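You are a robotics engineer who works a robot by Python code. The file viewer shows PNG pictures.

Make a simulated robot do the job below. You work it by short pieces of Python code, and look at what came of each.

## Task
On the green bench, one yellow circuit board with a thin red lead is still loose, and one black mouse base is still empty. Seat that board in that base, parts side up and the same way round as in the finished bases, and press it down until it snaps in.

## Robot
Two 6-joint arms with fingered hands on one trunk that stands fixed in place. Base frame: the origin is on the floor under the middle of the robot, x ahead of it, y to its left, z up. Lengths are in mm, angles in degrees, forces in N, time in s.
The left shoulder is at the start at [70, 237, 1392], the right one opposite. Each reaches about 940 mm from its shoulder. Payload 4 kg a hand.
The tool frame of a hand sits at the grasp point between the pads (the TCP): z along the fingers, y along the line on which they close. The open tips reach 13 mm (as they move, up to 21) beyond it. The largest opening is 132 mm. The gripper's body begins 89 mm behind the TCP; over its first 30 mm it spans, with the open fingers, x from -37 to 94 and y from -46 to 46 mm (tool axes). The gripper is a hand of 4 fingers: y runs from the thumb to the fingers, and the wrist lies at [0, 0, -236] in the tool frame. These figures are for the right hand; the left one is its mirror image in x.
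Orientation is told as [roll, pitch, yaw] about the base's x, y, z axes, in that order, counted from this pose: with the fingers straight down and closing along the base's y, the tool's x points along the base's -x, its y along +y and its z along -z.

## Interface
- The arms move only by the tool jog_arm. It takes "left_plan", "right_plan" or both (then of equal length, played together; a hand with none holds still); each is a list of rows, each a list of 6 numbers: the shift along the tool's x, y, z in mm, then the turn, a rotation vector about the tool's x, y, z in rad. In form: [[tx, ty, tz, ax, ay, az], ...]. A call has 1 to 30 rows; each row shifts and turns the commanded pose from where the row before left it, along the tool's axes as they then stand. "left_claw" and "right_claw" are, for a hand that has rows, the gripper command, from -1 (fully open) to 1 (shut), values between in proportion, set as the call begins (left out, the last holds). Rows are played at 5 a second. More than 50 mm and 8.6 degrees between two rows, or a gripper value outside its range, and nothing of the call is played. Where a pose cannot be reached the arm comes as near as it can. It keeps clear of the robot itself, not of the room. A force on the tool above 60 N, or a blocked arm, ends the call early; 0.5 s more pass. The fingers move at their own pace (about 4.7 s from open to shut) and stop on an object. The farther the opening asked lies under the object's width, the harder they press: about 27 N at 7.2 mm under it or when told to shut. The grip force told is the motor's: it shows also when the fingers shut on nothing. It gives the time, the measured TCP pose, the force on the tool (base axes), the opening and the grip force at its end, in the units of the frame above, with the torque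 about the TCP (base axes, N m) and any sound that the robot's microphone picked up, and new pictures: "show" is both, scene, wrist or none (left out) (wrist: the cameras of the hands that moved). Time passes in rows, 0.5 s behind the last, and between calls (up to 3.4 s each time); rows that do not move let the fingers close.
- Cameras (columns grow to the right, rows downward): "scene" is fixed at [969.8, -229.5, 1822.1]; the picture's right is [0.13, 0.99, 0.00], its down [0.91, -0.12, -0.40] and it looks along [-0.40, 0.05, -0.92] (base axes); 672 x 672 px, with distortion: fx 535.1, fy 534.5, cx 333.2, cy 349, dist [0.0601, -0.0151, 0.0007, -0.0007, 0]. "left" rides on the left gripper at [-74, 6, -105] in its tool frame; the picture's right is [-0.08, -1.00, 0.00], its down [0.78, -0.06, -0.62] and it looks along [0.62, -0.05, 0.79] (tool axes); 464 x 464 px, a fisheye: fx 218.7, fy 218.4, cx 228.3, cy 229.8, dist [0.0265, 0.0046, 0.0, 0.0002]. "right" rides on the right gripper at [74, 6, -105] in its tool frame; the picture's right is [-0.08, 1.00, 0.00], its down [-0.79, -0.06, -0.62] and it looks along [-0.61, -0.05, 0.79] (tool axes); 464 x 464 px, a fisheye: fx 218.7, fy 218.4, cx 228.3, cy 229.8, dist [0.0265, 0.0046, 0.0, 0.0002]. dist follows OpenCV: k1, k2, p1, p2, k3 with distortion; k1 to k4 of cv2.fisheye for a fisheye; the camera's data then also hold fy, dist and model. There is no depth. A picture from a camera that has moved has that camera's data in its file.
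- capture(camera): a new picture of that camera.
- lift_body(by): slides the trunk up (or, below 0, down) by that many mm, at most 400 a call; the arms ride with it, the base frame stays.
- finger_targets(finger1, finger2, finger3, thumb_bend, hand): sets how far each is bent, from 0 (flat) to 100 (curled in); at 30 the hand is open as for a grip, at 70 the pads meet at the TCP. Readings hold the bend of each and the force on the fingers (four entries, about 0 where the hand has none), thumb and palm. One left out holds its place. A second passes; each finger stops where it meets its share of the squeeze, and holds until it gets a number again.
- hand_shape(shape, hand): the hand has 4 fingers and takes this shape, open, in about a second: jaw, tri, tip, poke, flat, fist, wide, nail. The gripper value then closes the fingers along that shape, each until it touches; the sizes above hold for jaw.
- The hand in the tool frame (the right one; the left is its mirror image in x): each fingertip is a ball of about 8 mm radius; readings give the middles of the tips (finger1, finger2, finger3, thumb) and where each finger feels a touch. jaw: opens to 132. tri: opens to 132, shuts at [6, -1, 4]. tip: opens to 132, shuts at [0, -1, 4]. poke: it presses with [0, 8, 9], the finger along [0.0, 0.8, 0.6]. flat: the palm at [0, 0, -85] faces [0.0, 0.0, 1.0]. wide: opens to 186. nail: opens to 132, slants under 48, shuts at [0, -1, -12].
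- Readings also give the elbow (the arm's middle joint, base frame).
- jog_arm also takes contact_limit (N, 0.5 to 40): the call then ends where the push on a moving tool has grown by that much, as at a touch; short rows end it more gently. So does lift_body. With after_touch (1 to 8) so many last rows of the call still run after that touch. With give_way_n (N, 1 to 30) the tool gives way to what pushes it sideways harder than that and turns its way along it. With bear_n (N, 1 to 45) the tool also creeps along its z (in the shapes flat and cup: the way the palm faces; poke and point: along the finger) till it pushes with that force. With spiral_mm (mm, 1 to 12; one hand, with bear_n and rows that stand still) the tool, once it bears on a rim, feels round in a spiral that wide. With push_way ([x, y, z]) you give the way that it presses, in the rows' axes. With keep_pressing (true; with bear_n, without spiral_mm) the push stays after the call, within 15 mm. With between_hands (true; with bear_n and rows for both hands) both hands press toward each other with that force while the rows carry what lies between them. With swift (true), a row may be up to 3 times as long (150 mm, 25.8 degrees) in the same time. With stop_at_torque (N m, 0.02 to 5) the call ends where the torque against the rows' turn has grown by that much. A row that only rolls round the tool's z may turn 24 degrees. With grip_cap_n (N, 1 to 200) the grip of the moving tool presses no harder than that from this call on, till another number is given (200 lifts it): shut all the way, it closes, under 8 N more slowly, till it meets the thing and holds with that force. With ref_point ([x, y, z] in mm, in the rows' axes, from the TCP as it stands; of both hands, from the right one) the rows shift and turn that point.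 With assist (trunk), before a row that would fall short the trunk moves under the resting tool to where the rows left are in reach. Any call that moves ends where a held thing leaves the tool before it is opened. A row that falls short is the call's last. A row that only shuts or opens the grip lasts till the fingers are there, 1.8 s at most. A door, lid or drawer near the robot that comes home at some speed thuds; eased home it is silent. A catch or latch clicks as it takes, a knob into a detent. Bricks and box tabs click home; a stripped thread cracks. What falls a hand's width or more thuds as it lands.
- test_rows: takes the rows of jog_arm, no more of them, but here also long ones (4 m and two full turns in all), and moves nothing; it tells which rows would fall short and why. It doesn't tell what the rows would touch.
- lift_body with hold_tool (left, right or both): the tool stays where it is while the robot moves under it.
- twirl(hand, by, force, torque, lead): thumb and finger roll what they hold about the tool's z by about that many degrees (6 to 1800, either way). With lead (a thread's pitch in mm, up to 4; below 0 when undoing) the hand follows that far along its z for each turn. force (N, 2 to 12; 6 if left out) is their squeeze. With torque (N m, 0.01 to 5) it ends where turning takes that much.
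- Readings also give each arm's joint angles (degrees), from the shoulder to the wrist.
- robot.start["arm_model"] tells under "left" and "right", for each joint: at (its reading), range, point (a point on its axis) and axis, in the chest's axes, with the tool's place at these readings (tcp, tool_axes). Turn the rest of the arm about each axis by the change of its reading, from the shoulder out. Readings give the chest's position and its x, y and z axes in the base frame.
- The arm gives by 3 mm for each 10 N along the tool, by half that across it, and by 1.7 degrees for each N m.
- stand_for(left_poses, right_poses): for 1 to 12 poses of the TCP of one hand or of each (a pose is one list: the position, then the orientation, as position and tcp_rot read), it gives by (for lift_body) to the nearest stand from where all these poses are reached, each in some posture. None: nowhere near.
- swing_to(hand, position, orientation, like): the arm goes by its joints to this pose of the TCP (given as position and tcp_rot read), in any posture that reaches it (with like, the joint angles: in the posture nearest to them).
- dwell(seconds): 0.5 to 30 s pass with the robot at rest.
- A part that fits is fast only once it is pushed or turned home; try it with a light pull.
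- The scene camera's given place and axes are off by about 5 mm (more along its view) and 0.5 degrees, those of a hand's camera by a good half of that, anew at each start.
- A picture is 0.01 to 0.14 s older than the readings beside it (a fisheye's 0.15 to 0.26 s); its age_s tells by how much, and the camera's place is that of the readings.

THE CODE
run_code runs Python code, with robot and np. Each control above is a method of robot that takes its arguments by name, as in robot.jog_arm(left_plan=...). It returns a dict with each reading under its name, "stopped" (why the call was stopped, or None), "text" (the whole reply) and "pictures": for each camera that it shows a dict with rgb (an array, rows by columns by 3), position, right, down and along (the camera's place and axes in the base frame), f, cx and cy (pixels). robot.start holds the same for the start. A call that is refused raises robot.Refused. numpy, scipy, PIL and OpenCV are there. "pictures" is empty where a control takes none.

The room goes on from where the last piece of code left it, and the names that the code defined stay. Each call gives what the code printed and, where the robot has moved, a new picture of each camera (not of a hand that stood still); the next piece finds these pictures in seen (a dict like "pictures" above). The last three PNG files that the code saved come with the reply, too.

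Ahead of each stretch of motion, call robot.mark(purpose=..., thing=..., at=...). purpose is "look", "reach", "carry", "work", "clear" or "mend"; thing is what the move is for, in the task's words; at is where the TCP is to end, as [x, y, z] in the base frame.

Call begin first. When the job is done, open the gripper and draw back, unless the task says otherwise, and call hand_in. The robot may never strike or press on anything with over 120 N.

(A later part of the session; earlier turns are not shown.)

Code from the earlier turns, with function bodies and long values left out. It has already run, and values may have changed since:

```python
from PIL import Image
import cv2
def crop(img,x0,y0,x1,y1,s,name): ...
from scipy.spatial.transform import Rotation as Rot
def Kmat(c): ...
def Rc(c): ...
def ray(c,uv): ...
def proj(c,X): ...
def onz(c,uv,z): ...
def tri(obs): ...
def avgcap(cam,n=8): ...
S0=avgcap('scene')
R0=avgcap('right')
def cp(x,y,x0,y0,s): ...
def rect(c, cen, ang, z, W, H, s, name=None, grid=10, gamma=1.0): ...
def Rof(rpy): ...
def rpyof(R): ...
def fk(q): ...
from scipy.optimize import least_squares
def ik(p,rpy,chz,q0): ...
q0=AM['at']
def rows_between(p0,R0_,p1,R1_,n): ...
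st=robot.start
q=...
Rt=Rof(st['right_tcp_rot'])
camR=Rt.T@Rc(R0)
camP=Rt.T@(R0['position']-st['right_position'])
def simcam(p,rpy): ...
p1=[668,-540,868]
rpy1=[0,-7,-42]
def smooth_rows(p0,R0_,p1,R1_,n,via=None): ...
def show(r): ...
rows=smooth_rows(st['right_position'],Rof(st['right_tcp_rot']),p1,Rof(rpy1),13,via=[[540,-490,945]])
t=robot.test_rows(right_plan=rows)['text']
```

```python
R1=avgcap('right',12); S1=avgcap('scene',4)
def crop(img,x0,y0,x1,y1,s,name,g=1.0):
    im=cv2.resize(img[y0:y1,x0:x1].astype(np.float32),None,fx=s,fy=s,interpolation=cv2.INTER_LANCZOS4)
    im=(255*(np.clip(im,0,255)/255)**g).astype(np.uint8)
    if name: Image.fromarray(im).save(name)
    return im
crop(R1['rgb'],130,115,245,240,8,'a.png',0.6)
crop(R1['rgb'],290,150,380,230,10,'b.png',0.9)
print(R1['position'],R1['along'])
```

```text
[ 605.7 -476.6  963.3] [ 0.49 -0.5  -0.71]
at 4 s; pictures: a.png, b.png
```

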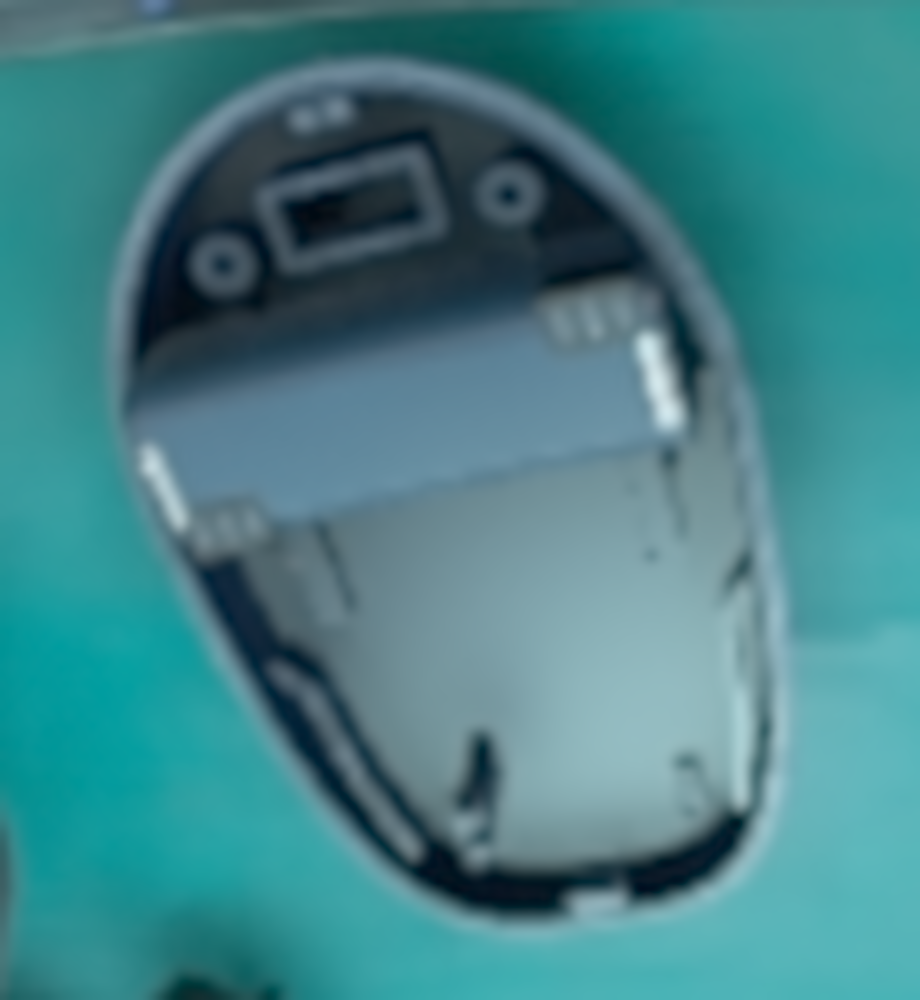

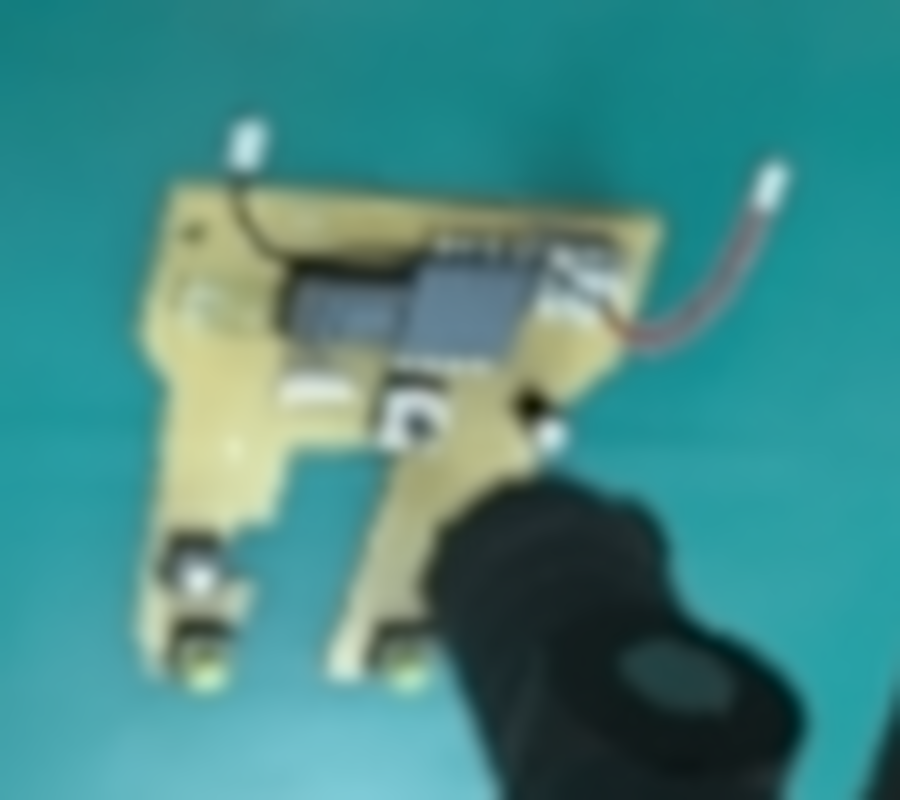

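```python
B1=lambda x,y:cp(x,y,290,150,10); A1=lambda x,y:cp(x,y,130,115,8); A0=lambda x,y:cp(x,y,100,390,8)
for n,a,b in [('btnL',A0(520,742),B1(205,670)),('btnR',A0(590,803),B1(405,668)),('rearL',A0(640,535),B1(170,183)),('rearR',A0(793,665),B1(665,215)),('chip',A0(697,643),B1(468,308)),
  ('blacktip',A0(657,488),B1(247,145)),('redtip',A0(815,613),B1(770,185)),('enc',A0(543,695),B1(197,577)),('xtal',A0(637,653),B1(317,390)),('sw',A0(657,682),B1(418,425)),
  ('batL',A0(257,187),A1(165,485)),('batR',A0(427,280),A1(660,382)),('fronttab',A0(168,495),A1(597,900)),('reartab',A0(428,140),A1(320,113)),('bossL',A0(348,155),A1(225,265))]:
    print(n,tri([(S0,a),(R1,b)]))
print(tri([(S0,A0(563,200)),(R1,(218,109))]))
```

```text
btnL (array([ 756.11, -515.98,  810.76]), [array([-0.2,  0. ]), array([ 0.3, -0.3])])
btnR (array([ 771.98, -500.42,  810.13]), [array([-0.3,  0. ]), array([ 0.3, -0.3])])
rearL (array([ 710.74, -489.62,  806.72]), [array([-0.2,  0.1]), array([ 0.3, -0.4])])
rearR (array([ 745.93, -454.94,  805.75]), [array([-0.3,  0.1]), array([ 0.3, -0.4])])
chip (array([ 738.52, -475.61,  809.36]), [array([-0.,  0.]), array([ 0., -0.])])
blacktip (array([ 703.47, -482.13,  819.72]), [array([-0.1,  0. ]), array([ 0.2, -0.2])])
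redtip (array([ 737.76, -447.07,  819.23]), [array([-0.5,  0.2]), array([ 0.6, -0.9])])
enc (array([ 745.95, -510.74,  810.18]), [array([-0.1,  0. ]), array([ 0.1, -0.1])])
xtal (array([ 738.4 , -490.73,  806.57]), [array([-0.3,  0.1]), array([ 0.4, -0.5])])
sw (array([ 746.38, -485.2 ,  809.46]), [array([-0.2,  0.1]), array([ 0.3, -0.3])])
batL (array([ 619.34, -573.51,  825.02]), [array([0.2, 0.1]), array([-0.5,  0.2])])
batR (array([ 647.37, -534.09,  824.81]), [array([-0.1, -0. ]), array([ 0.3, -0.2])])
fronttab (array([ 689.12, -594.65,  815.51]), [array([0.4, 0.2]), array([-0.7,  0.4])])
reartab (array([ 610.12, -536.25,  818.75]), [array([-0.2, -0. ]), array([ 0.5, -0.4])])
bossL (array([ 611.69, -554.49,  818.46]), [array([0.2, 0.1]), array([-0.5,  0.3])])
(array([ 626.62, -506.46,  809.47]), [array([-0.1,  0. ]), array([ 0.1, -0.2])])
at 4 s; pictures: none, as the robot has not moved
```

```python
p2=[743,-487,852]; rpy2=[0,-8,-45.3]
for dz in [-250,-270,-290]:
    print(dz,ik(p2,rpy2,1391+dz,q)[:2],ik([746,-490,812],rpy2,1391+dz,q)[:2],ik([660,-577,855],[0,-8,-35],1391+dz,q)[:2])
robot.mark(purpose='reach',thing='loose yellow circuit board',at=p2)
r=robot.lift_body(by=-270,hold_tool='right'); show(r)
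cur=r
R1b=avgcap('right',8)
rows=smooth_rows(cur['right_position'],Rof(cur['right_tcp_rot']),p2,Rof(rpy2),8,via=[[725,-500,868]])
t=robot.test_rows(right_plan=rows)['text']; print(t)
if t.startswith('every') and not r['stopped']:
    r=robot.jog_arm(right_plan=rows,right_claw=0.0); show(r); cur=r
```

```text
-250 (array([ 68.93,  19.91,   0.  ,  31.29,   3.41, -94.23, -62.47]), np.float64(5.451125722394688e-13)) (array([ 70.31,  19.57,   0.  ,  22.  ,   2.84, -86.24, -62.81]), np.float64(1.2762088368080359e-13)) (array([  53.67,   33.55,    0.  ,   54.58,   18.53, -104.01,  -75.81]), np.float64(2.668154231378591e-13))
-270 (array([ 70.09,  20.01,   0.  ,  32.43,   3.11, -96.48, -62.63]), np.float64(2.6071363334818667e-13)) (array([ 70.26,  19.76,   0.  ,  25.4 ,   2.93, -89.6 , -62.81]), np.float64(1.263845350453107e-12)) (array([  55.34,   33.71,    0.  ,   55.14,   18.08, -106.13,  -76.02]), np.float64(4.867724923844393e-13))
-290 (array([ 71.53,  20.06,   0.  ,  33.05,   2.7 , -98.45, -62.85]), np.float64(6.221381360486454e-13)) (array([ 70.87,  19.9 ,   0.  ,  27.56,   2.81, -92.35, -62.89]), np.float64(4.719781575204071e-13)) (array([  57.19,   33.8 ,    0.  ,   55.43,   17.48, -108.15,  -76.32]), np.float64(5.779707289254077e-13))
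time: 5.3
right_position: [666.1, -539.0, 866.4]
right_tcp_rot: [0.0, -6.7, -41.6]
right_wrist_force: [0.7, 0.5, -0.1]
right_wrist_torque: [0.02, -0.03, -0.02]
right_finger_gap: 131.7
right_gripper_force: 0.0
right_shape: nail
right_bend: [0.0, 30.0, 0.0, 30.0]
right_finger forces: [0.1, 0.1, 0.1, 0.1, 0.0, 0.1]
right_fingertips: [[23.0, 102.9, -12.3], [-0.3, 73.1, 5.1], [-22.3, 103.1, -11.9], [0.3, -76.2, 4.9]]
right_joint angles: [62.3, 23.9, 0.0, 2.5, 9.7, -60.9, -73.5]
right_elbow: [373.2, -381.8, 1263.0]
right hand out of reach, approached as far as the arm can: row 1
trunk travel left (down, up): [-869.0, 71.0]
chest position: [0.7, 0.2, 1385.2]
chest axes: [[1.0, 0.0, -0.0004], [0.0, 1.0, 0.0], [0.0004, 0.0, 1.0]]
right hand would fall short: row 1, 2, 3, 4, 5, 6, 7 (row 1: the arm is stretched; short by 5.0 mm and 0.0 degrees; the last pose is in reach with the trunk moved by -150.0 mm; with assist the robot looks for a place from which the rows are in reach)
right fingertips at the last pose, as now bent (base frame): [[799.0, -398.0, 862.0], [796.0, -436.0, 848.0], [831.0, -430.0, 868.0], [689.0, -541.0, 849.0]]
at 5 s; pictures: scene, left
```

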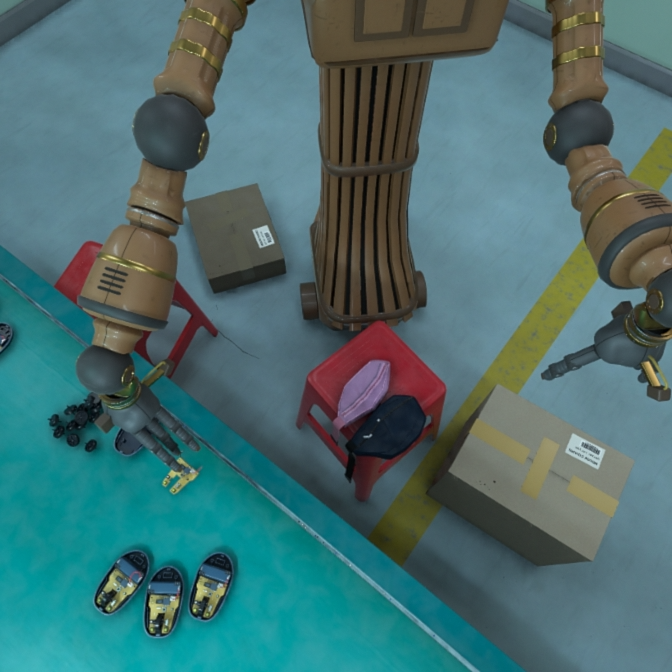

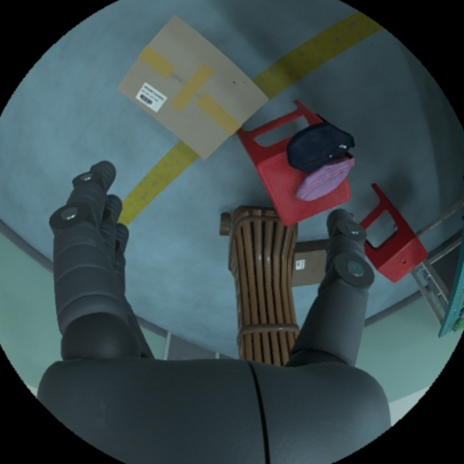

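```python
qa=np.array(cur['right_joint angles']); chz=cur['chest position'][2]
pm=[676,-518,880]; rpym=[0,-8,-43]
qb,e,el=ik(pm,rpym,chz,q); print(qb,e)
dev=[fk(qa+(qb-qa)*t)[0]+[0,0,chz] for t in np.linspace(0,1,6)]; print(np.array(dev))
if e<0.1 and qb[3]>25 and min(d[2] for d in dev)>860:
    robot.mark(purpose='mend',thing='stretched elbow, on the way to the circuit board',at=pm)
    r=robot.swing_to(hand='right',position=pm,orientation=rpym,like=[float(x) for x in qb]); show(r); cur=r
    if r['right_joint angles'][3]>20:
        robot.mark(purpose='reach',thing='loose yellow circuit board',at=p2)
        r=robot.lift_body(by=-270,hold_tool='right'); show(r); cur=r
        R1b=avgcap('right',10)
```

```text
[ 49.37  22.71   0.    29.64  11.46 -74.24 -66.14] 3.5573886528481623e-13
[[ 664.62 -538.95  866.27]
 [ 669.34 -537.5   868.25]
 [ 672.89 -534.62  870.64]
 [ 675.22 -530.37  873.41]
 [ 676.27 -524.8   876.53]
 [ 676.   -518.    880.  ]]
time: 6.8
right_position: [676.9, -517.8, 880.1]
right_tcp_rot: [0.0, -8.1, -43.0]
right_wrist_force: [0.2, -0.1, 0.0]
right_wrist_torque: [-0.03, 0.01, -0.05]
right_finger_gap: 131.7
right_gripper_force: 0.1
right_shape: nail
right_bend: [0.0, 30.0, 0.0, 30.0]
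right_finger forces: [0.0, 0.0, 0.1, 0.0, 0.0, 0.0]
right_fingertips: [[23.0, 102.9, -12.3], [-0.3, 73.1, 5.1], [-22.3, 103.1, -11.9], [0.3, -76.2, 4.9]]
right_joint angles: [48.9, 22.8, 0.0, 30.4, 11.7, -74.3, -66.1]
right_elbow: [340.1, -374.5, 1189.2]
trunk travel left (down, up): [-869.0, 71.0]
chest position: [0.4, 0.1, 1385.0]
chest axes: [[1.0, 0.0, -0.0002], [0.0, 1.0, 0.0001], [0.0002, -0.0001, 1.0]]
time: 11.2
right_position: [675.4, -517.8, 880.9]
right_tcp_rot: [0.1, -8.0, -43.0]
right_wrist_force: [0.2, 0.8, -0.5]
right_wrist_torque: [0.01, 0.01, 0.06]
right_finger_gap: 131.7
right_gripper_force: 0.0
right_shape: nail
right_bend: [0.0, 30.0, 0.0, 30.0]
right_finger forces: [0.0, 0.1, 0.0, 0.1, 0.0, 0.0]
right_fingertips: [[23.0, 102.9, -12.3], [-0.3, 73.1, 5.1], [-22.3, 103.1, -11.9], [0.3, -76.2, 4.9]]
right_joint angles: [57.2, 27.9, 0.0, 60.5, 13.1, -112.4, -64.2]
right_elbow: [353.3, -401.3, 969.5]
trunk travel left (down, up): [-599.0, 341.0]
chest position: [0.8, 0.6, 1116.9]
chest axes: [[1.0, 0.0, -0.0005], [0.0, 1.0, 0.0], [0.0005, 0.0, 1.0]]
at 11 s; pictures: scene, right, left
```

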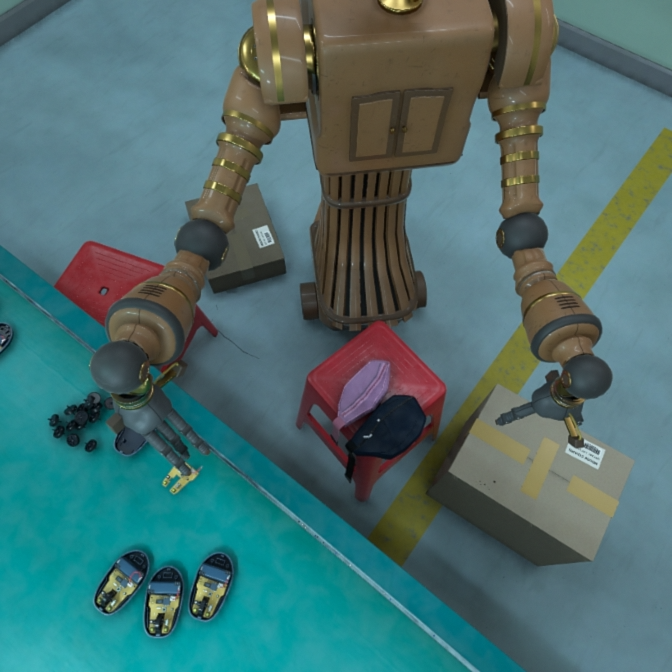

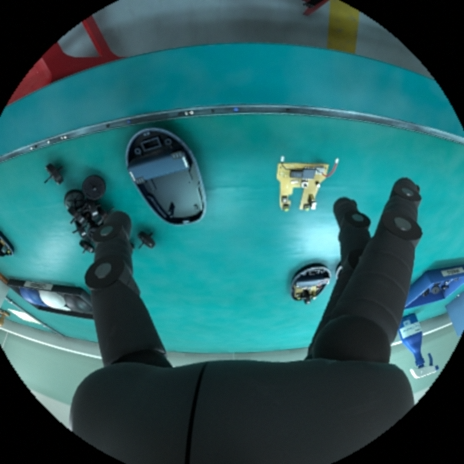

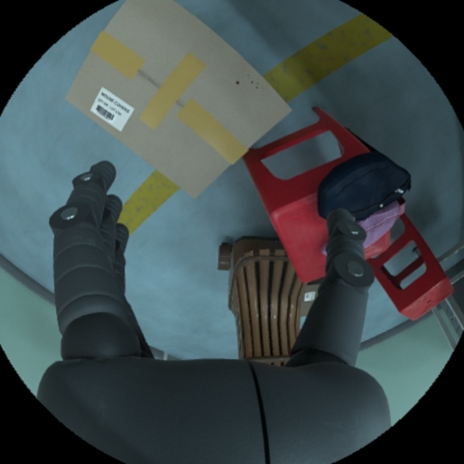

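```python
r1b=cur
p2=[743,-487,848]; rpy2=[0,-8,-45.3]
rows=smooth_rows(cur['right_position'],Rof(cur['right_tcp_rot']),p2,Rof(rpy2),7,via=[[725,-497,872]])
t=robot.test_rows(right_plan=rows)['text']; print(t)
if t.startswith('every'):
    robot.mark(purpose='reach',thing='loose yellow circuit board',at=p2)
    r=robot.jog_arm(right_plan=rows,right_claw=0.15); show(r); cur=r; r2=r
    R2=avgcap('right',12); S2=avgcap('scene',4)
    crop(R2['rgb'],150,125,310,265,6,'a.png',0.8)
    crop(R1b['rgb'],115,120,220,230,8,'b.png',0.6)
```

```text
every row is in reach
right fingertips at the last pose, as now bent (base frame): [[800.0, -397.0, 856.0], [797.0, -436.0, 842.0], [832.0, -430.0, 862.0], [690.0, -541.0, 843.0]]
time: 13.1
right_position: [742.8, -486.0, 844.9]
right_tcp_rot: [0.0, -8.1, -45.3]
right_wrist_force: [0.4, -0.8, -0.8]
right_wrist_torque: [0.04, 0.0, 0.0]
right_finger_gap: 58.3
right_gripper_force: 5.9
right_shape: nail
right_bend: [3.0, 61.0, 3.0, 46.0]
right_finger forces: [0.0, 0.0, 0.0, 0.0, 0.0, 0.0]
right_fingertips: [[23.1, 101.8, -9.3], [-0.2, 28.7, -6.9], [-23.5, 100.8, -9.4], [0.4, -36.6, -0.5]]
right_joint angles: [69.6, 20.0, 0.0, 33.1, 3.2, -96.7, -62.7]
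right_elbow: [393.4, -359.6, 1029.6]
right joints allow a turn about the tool's z of: [230.0, -110.0]
trunk travel left (down, up): [-599.0, 341.0]
chest position: [0.7, 0.4, 1117.0]
chest axes: [[1.0, 0.0, -0.0004], [0.0, 1.0, 0.0003], [0.0004, -0.0003, 1.0]]
at 13 s; pictures: scene, right, a.png, b.png
```

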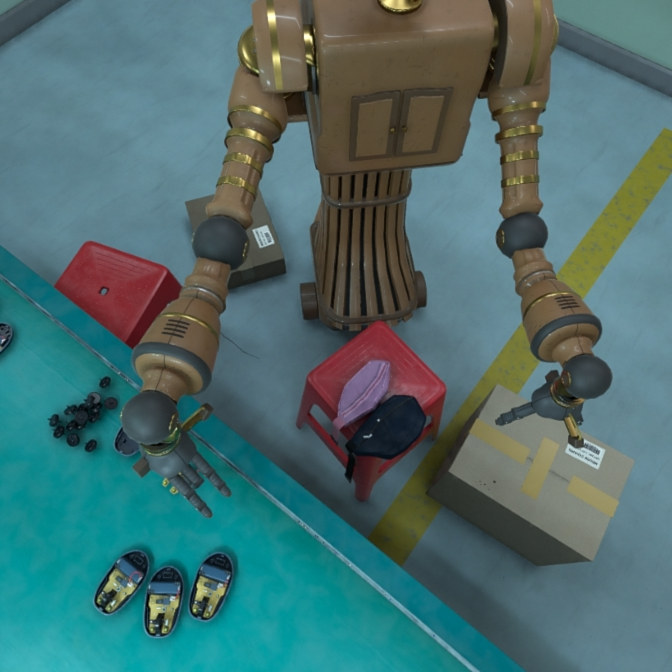

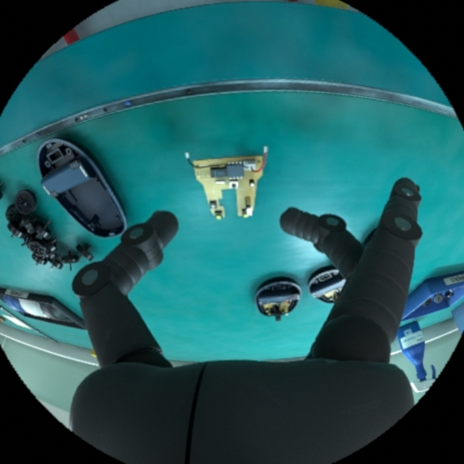

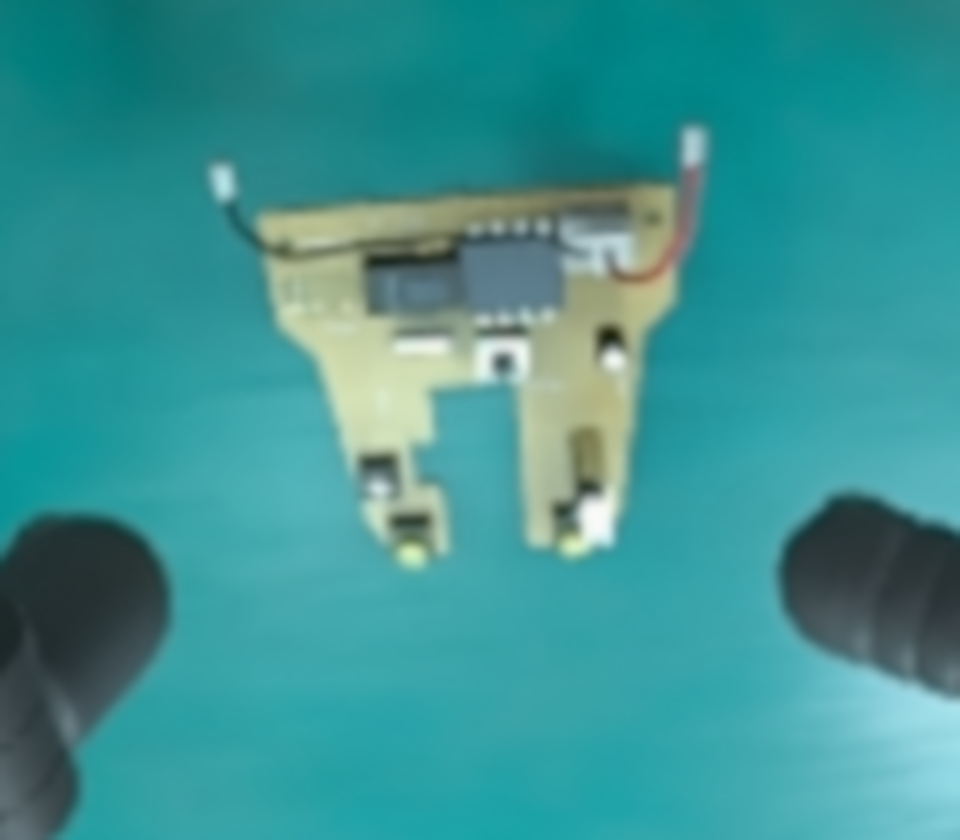

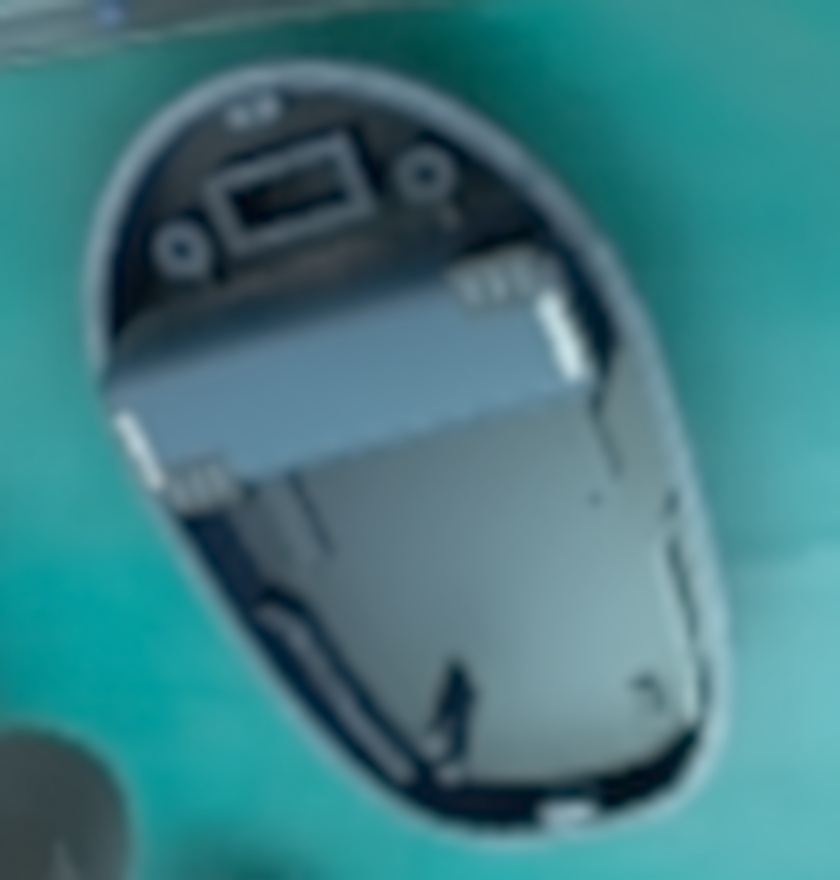

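```python
r=robot.dwell(seconds=0.5); show(r); cur=r; r2=r
R2=avgcap('right',16)
crop(R2['rgb'],178,138,278,228,10,'a.png',0.9)
crop(R2['rgb'],28,130,138,245,8,'b.png',0.55)
crop(R1b['rgb'],268,148,348,218,12,'c.png',0.9)
```

```text
time: 13.6
right_position: [742.7, -485.9, 845.0]
right_tcp_rot: [0.0, -8.1, -45.3]
right_wrist_force: [-0.1, 0.5, -0.4]
right_mean force: [-0.01, 0.11, -0.09]
right_wrist_torque: [-0.01, 0.02, -0.01]
right_finger_gap: 55.9
right_gripper_force: 0.0
right_shape: nail
right_bend: [0.0, 55.0, 0.0, 42.0]
right_finger forces: [0.1, 0.1, 0.0, 0.1, 0.0, 0.0]
right_fingertips: [[23.4, 102.4, -13.0], [0.2, 36.6, -4.7], [-23.2, 103.1, -13.3], [0.2, -37.5, -6.3]]
right_joint angles: [69.6, 20.1, 0.0, 33.2, 3.3, -96.7, -62.7]
right_elbow: [398.7, -360.6, 1029.2]
trunk travel left (down, up): [-599.0, 341.0]
chest position: [0.7, 0.5, 1117.0]
chest axes: [[1.0, 0.0, -0.0004], [0.0, 1.0, 0.0002], [0.0004, -0.0002, 1.0]]
at 14 s; pictures: scene, a.png, b.png, c.png
```

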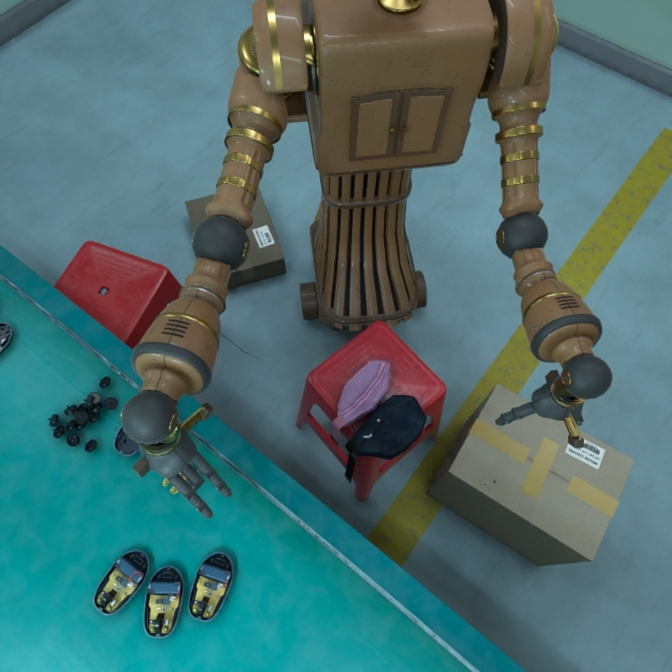

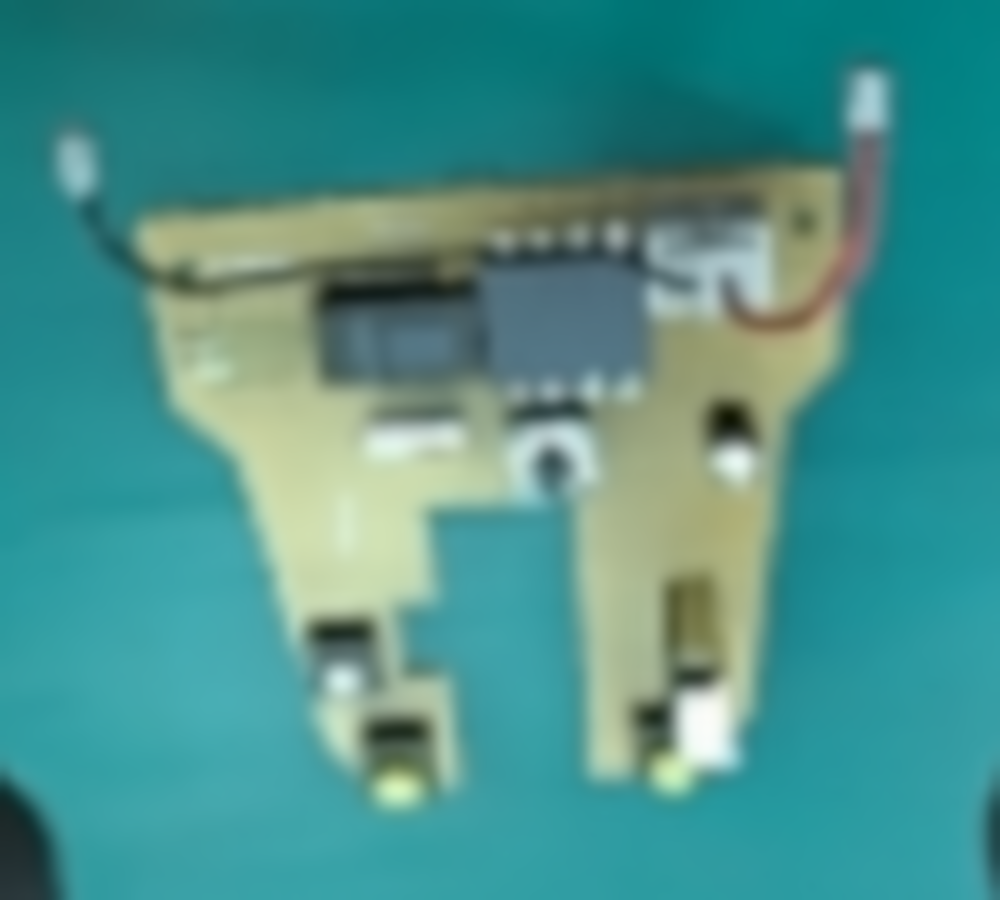

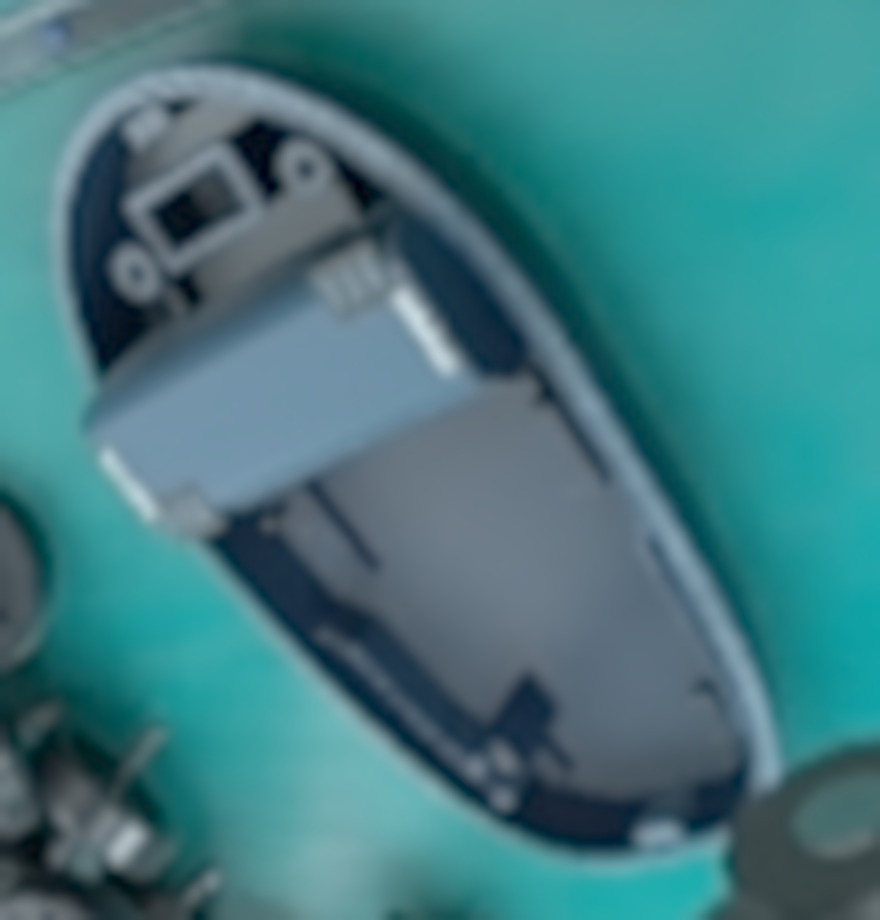

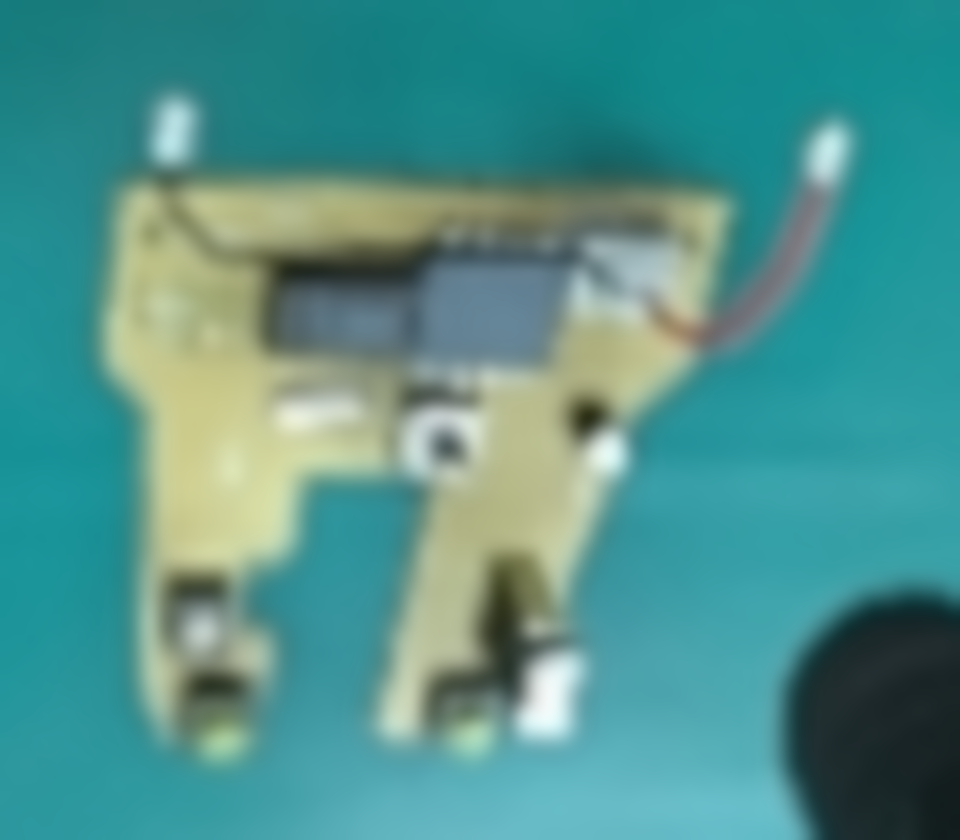

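```python
Bb=lambda x,y:cp(x,y,268,148,12); Ab=lambda x,y:cp(x,y,115,120,8); B2=lambda x,y:cp(x,y,178,138,10); A2=lambda x,y:cp(x,y,28,130,8); C0=lambda x,y:cp(x,y,140,275,8)
N=None
brd={'btnL':[(520,742),(205,670),(222,742),(398,788)],'btnR':[(590,803),(405,668),(468,736),(670,773)],'rearL':[(640,535),(170,183),(118,183),(133,218)],
'rearR':[(793,665),(665,215),(735,200),N],'holeL':[N,(193,232),(153,232),(185,275)],'holeR':[N,N,(685,242),(803,220)],'blacktip':[(657,488),(247,145),(174,130),(76,165)],
'redtip':[(815,613),(770,185),(828,152),(867,100)],'midbtn':[(543,695),(197,577),(200,632),(343,678)],'xtal':[(637,653),(317,390),(320,410),(415,438)],'sw':[(657,682),(418,425),(447,447),(550,467)],
'cap':[N,(548,435),(606,452),(733,460)],'slotL':[(612,680),(287,450),(303,478),(428,513)],'prongRi':[(555,805),(325,678),(375,742),(590,780)],'chip':[(697,643),(468,308),(490,312),(565,320)],'enc':[(625,765),N,(548,695),(703,728)]}
bas={'batL':[(257,187),(165,485),(141,450),(127,485)],'batR':[(427,280),(660,382),(562,335),(425,330)],'fronttab':[(168,495),(597,900),(567,812),(658,832)],'reartab':[(428,140),(320,113),(253,110),(145,128)],
'bossL':[(348,155),(225,265),(181,249),(135,272)],'bossR':[N,(509,194),(426,175),(305,167)],'post':[N,(477,857),(452,772),(503,798)],'ribL0':[N,(275,665),(260,607),(322,633)],'gridR':[N,(597,315),(500,280),(350,280)],'gridL':[N,(228,530),(200,487),(192,512)]}
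obs={}
for d,fs in [(brd,[A0,B1,Bb,B2]),(bas,[A0,A1,Ab,A2])]:
    for k,v in d.items(): obs[k]=[(n,np.array(f(*p))) for n,f,p in zip(['S0','R1','R1b','R2'],fs,v) if p]
obs['batL'].append(('R0',np.array(C0(150,208))));obs['batR'].append(('R0',np.array(C0(327,265))));obs['redtip'].append(('R0',np.array(C0(682,410))))
views=dict(S0=S0,R0=R0,R1=R1,R1b=R1b,R2=R2)
def adj(c,d,e=None):
    c=dict(c); M=Rc(c); c['position']=c['position']+M@d[:3]; M=M@Rot.from_rotvec(np.radians(d[3:6])).as_matrix()
    if e is not None:
        c['position']=c['position']+e[:3]; M=Rot.from_rotvec(np.radians(e[3:6])).as_matrix()@M
    c.update(right=M[:,0],down=M[:,1],along=M[:,2]); return c
def BA(views,obs,extra=None):
    names=list(obs); vn=[v for v in views if v[0]=='R']
    X0=np.array([tri([(views[n],uv) for n,uv in obs[k]])[0] for k in names])
    def cams(x):
        C={n:adj(views[n],x[:6],x[12+6*i:18+6*i]) for i,n in enumerate(vn)}
        for n in views:
            if n[0]=='S': C[n]=adj(views[n],x[6:12])
        return C
    o=12+6*len(vn)
    per={n:([i for i,k in enumerate(names) for m,uv in obs[k] if m==n],np.array([uv for k in names for m,uv in obs[k] if m==n])) for n in views}
    def f(x):
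        C=cams(x);X=x[o:].reshape(-1,3);res=[]
        for n,(ii,uv) in per.items():
            if ii: res.append(((proj(C[n],X[ii])-uv)/(0.6 if n=='R0' else 0.3)).ravel())
        res+= [x[:3]/2,x[3:6]/.25,x[6:9]/5,x[9:12]/.4,(x[12:o].reshape(-1,6)/[.25,.25,.25,.06,.06,.06]).ravel()]
        if extra: res.append(extra(x,dict(zip(names,X))))
        return np.concatenate(res)
    s=least_squares(f,np.r_[np.zeros(o),X0.ravel()],loss='soft_l1',f_scale=2)
    sd=np.sqrt(np.diag(np.linalg.inv(s.jac.T@s.jac)))
    print('rms',np.sqrt(np.mean(s.fun**2)),'he',s.x[:6],sd[:6],'sc',s.x[6:12])
    return s.x,cams(s.x),dict(zip(names,s.x[o:].reshape(-1,3))),dict(zip(names,sd[o:].reshape(-1,3)))
xb,C,X,SD=BA(views,obs)
for k in X: print(k,X[k],SD[k])
def drawtips(c,r,x0,y0,x1,y1,s,name,g=.6):
    im=crop(c['rgb'],x0,y0,x1,y1,s,None,g).copy(); R=Rof(r['right_tcp_rot'])
    for t in r['right_fingertips']:
        Pw=np.array(r['right_position'])+R@np.array(t); v=Pw-c['position'];v/=np.linalg.norm(v);a=np.cross(v,[0,0,1]);a/=np.linalg.norm(a);b=np.cross(v,a)
        for th in np.linspace(0,6.28,40):
            uv=proj(c,Pw+8*(np.cos(th)*a+np.sin(th)*b))[0]; cv2.circle(im,(int((uv[0]-x0+.5)*s),int((uv[1]-y0+.5)*s)),1,(255,0,0),-1)
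    Image.fromarray(im).save(name)
drawtips(C['R2'],r2,120,170,430,270,4,'a.png')
drawtips(C['R1b'],r1b,80,165,430,270,4,'b.png')
```

```text
rms 0.7134620088345075 he [ 0.28  0.42  0.42 -0.19 -0.16 -0.03] [1.77 1.74 1.76 0.15 0.17 0.19] sc [-1.88  0.47  2.74 -0.08 -0.07 -0.2 ]
btnL [ 757.96 -518.25  808.81] [1.63 1.79 2.26]
btnR [ 773.78 -502.6   808.73] [1.66 1.81 2.28]
rearL [ 712.72 -491.66  803.34] [1.64 1.74 2.24]
rearR [ 747.46 -456.66  803.99] [1.72 1.78 2.3 ]
holeL [ 718.22 -492.85  803.32] [1.64 1.75 2.25]
holeR [ 749.13 -461.95  802.62] [1.76 1.79 2.45]
blacktip [ 705.06 -483.72  816.63] [1.62 1.73 2.19]
redtip [ 739.2  -448.89  817.32] [1.68 1.76 2.23]
midbtn [ 747.95 -512.77  807.61] [1.63 1.78 2.26]
xtal [ 739.48 -492.9   804.67] [1.65 1.77 2.26]
sw [ 747.5  -487.02  807.64] [1.66 1.77 2.26]
cap [ 756.13 -477.2   809.44] [1.71 1.79 2.3 ]
slotL [ 745.2  -498.68  802.83] [1.64 1.77 2.27]
prongRi [ 772.39 -510.52  804.39] [1.66 1.81 2.29]
chip [ 740.07 -477.17  807.04] [1.66 1.77 2.25]
enc [ 767.51 -492.85  816.66] [1.67 1.8  2.26]
batL [ 619.83 -577.95  819.46] [1.56 1.63 2.28]
batR [ 648.36 -537.41  819.37] [1.58 1.65 2.21]
fronttab [ 690.61 -597.87  812.05] [1.53 1.77 2.29]
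reartab [ 610.06 -540.98  810.6 ] [1.6  1.64 2.28]
bossL [ 611.78 -559.52  810.1 ] [1.59 1.65 2.31]
bossR [ 628.23 -536.28  809.73] [1.6  1.65 2.25]
post [ 672.37 -595.63  819.4 ] [1.53 1.77 2.3 ]
ribL0 [ 642.95 -597.13  809.31] [1.54 1.75 2.35]
gridR [ 639.85 -536.17  819.71] [1.58 1.66 2.22]
gridL [ 627.65 -579.14  817.8 ] [1.55 1.69 2.3 ]
at 14 s; pictures: a.png, b.png
```

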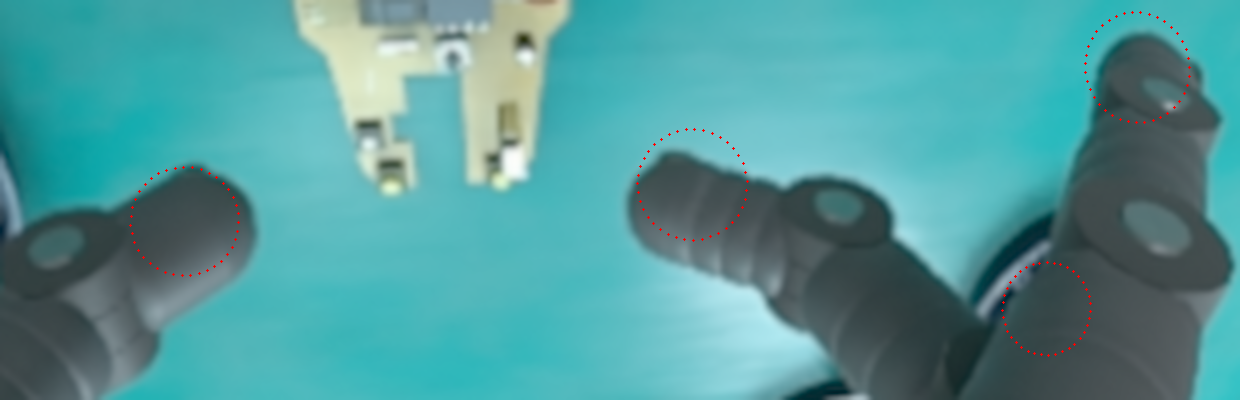

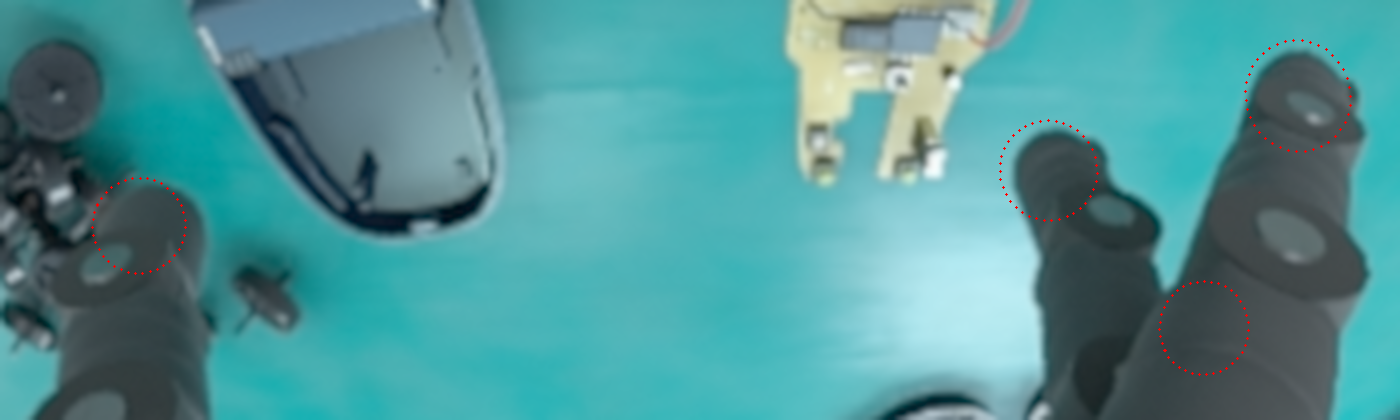

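```python
def tcp_px(c,r): return proj(c,np.array(r['right_position']))[0]
tgt=tcp_px(adj(R2,xb[:6]),r2)+[1.3,2.4]
extra=lambda x,X:np.r_[(tcp_px(adj(R2,x[:6]),r2)-tgt)/0.7,(X['btnL'][2]-X['btnR'][2])/.1,(X['batL'][2]-X['batR'][2])/.1,(X['bossL'][2]-X['bossR'][2])/.1,[(X[k][2]-X['holeL'][2])/.3 for k in ['holeR','rearL','rearR','slotL','prongRi']]]
xb,C,X,SD=BA(views,obs,extra)
for k in X: print(k,X[k],SD[k])
def hd(a,b): d=X[b]-X[a]; return np.degrees(np.arctan2(d[1],d[0]))-90
print('board',hd('btnL','btnR'),hd('rearL','rearR'),hd('holeL','holeR'))
print('base',hd('batL','batR'),hd('bossL','bossR'),hd('reartab','fronttab')+90)
zb=X['holeL'][2]
bo=(X['rearL']+X['rearR'])/2; bh=-45.0
U=lambda h:np.array([np.cos(np.radians(h)),np.sin(np.radians(h)),0]); V=lambda h:U(h+90)
ims=[rect(C[n],bo+28*U(bh),bh,zb,70,76,8,None,5,.9) for n in ['R2','R1b']]
Image.fromarray(np.hstack(ims)).save('a.png')
mo=(X['batL']+X['batR'])/2; mh=-35.2
ims=[rect(C[n],mo+30*U(mh),mh,zb+3,70,90,7,None,5,.6) for n in ['R1','R1b','S0']]
Image.fromarray(np.hstack(ims)).save('b.png')
F0=lambda x,y:cp(x,y,85,535,6)
fin=[[(203,160),(328,265),(95,443),(345,122)],[(387,312),(563,322),(438,600),(503,205)],[(702,197),(857,252),(686,497),(825,125)]]
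ims=[];fins=[]
for f in fin+[None]:
    if f is None:
        ft=onz(C['S0'],A0(168,495),X['fronttab'][2])[0]; rt=onz(C['S0'],A0(428,140),X['reartab'][2])[0]
    else:
        ft=onz(C['S0'],F0(*f[2]),X['fronttab'][2])[0]; rt=onz(C['S0'],F0(*f[3]),X['reartab'][2])[0]
    d=ft-rt;h=np.degrees(np.arctan2(d[1],d[0])); o=(ft+rt)/2-U(h)*(((X['fronttab']+X['reartab'])/2-mo)@U(mh)); print(o,h,np.linalg.norm(d)); fins.append((o,h))
    if f: ims.append(rect(C['S0'],o+30*U(h),h,zb+4,70,90,7,None,5,.8))
Image.fromarray(np.hstack(ims)).save('c.png')
for k in brd: d=X[k]-bo; print(k,np.array([d@U(bh),d@V(bh),X[k][2]-zb]))
for k in bas: d=X[k]-mo; print(k,np.array([d@U(mh),d@V(mh),X[k][2]-zb]))
```

```text
rms 0.7171849993274179 he [-0.49 -0.79  0.86 -0.12 -0.14 -0.07] [0.52 0.51 1.74 0.13 0.15 0.17] sc [-1.81  0.1   2.63 -0.05 -0.07 -0.24]
btnL [ 757.11 -518.28  807.24] [1.   1.09 1.55]
btnR [ 772.89 -502.57  807.24] [1.05 1.09 1.55]
rearL [ 711.72 -491.64  801.99] [0.95 0.99 1.54]
rearR [ 746.79 -456.58  802.12] [1.09 1.03 1.56]
holeL [ 717.19 -492.81  802.03] [0.96 1.   1.54]
holeR [ 747.73 -461.73  801.96] [1.06 1.03 1.56]
blacktip [ 704.09 -483.73  815.24] [0.95 0.97 1.51]
redtip [ 738.25 -448.84  815.88] [1.06 1.   1.57]
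midbtn [ 747.05 -512.77  806.11] [1.   1.07 1.57]
xtal [ 738.54 -492.89  803.2 ] [1.02 1.04 1.6 ]
sw [ 746.58 -487.    806.16] [1.04 1.04 1.6 ]
cap [ 755.18 -477.16  808.  ] [1.12 1.05 1.66]
slotL [ 744.04 -498.51  801.82] [1.   1.05 1.55]
prongRi [ 771.88 -510.73  802.29] [1.04 1.1  1.56]
chip [ 739.12 -477.15  805.57] [1.03 1.02 1.59]
enc [ 766.64 -492.84  815.15] [1.07 1.09 1.59]
batL [ 618.86 -578.16  818.03] [0.87 0.97 1.5 ]
batR [ 647.39 -537.5   818.03] [0.88 0.92 1.5 ]
fronttab [ 689.73 -598.02  810.55] [0.86 1.16 1.59]
reartab [ 609.05 -541.1   809.26] [0.91 0.93 1.59]
bossL [ 610.76 -559.77  808.56] [0.9  0.95 1.55]
bossR [ 627.23 -536.29  808.55] [0.89 0.92 1.55]
post [ 671.47 -595.76  817.95] [0.85 1.19 1.6 ]
ribL0 [ 642.01 -597.29  807.88] [0.86 1.17 1.66]
gridR [ 638.87 -536.27  818.36] [0.88 0.94 1.52]
gridL [ 626.69 -579.29  816.41] [0.87 1.07 1.61]
board -45.122780624859004 -45.01245772248233 -44.49791584294415
base -35.04969085998355 -35.045682145840466 -35.20721923307721
[ 898.9  -573.21  809.9 ] -41.221265943986154 98.24909026612802
[ 934.01 -513.46  809.9 ] -9.207637624140515 98.17459956329526
[ 923.14 -429.01  809.9 ] -24.237417363958865 98.9744908888075
[ 633.1 -557.8  809.9] -35.75692714703165 99.1562321714328
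btnL [ 50.94 -11.54   5.21]
btnR [50.98 10.73  5.21]
rearL [ -0.01 -24.79  -0.03]
rearR [ 0.01 24.79  0.1 ]
holeL [  4.7  -21.75   0.  ]
holeR [ 4.31 21.82 -0.07]
blacktip [-10.99 -24.6   13.21]
redtip [-11.51  24.23  13.85]
midbtn [ 39.93 -14.75   4.08]
xtal [19.85 -6.71  1.18]
sw [21.37  3.14  4.14]
cap [20.49 16.18  5.98]
slotL [27.71 -6.8  -0.21]
prongRi [56.04  4.26  0.26]
chip [9.13 4.83 3.55]
enc [39.68 13.2  13.12]
batL [  0.07 -24.83  16.  ]
batR [-0.07 24.83 16.  ]
fronttab [69.42 -0.22  8.52]
reartab [-29.31  -0.2    7.23]
bossL [-17.15 -14.48   6.53]
bossR [-17.23  14.2    6.52]
post [53.2  -8.9  15.92]
ribL0 [ 30.01 -27.12   5.85]
gridR [-7.73 20.93 16.33]
gridL [  7.12 -21.25  14.38]
at 14 s; pictures: a.png, b.png, c.png
```

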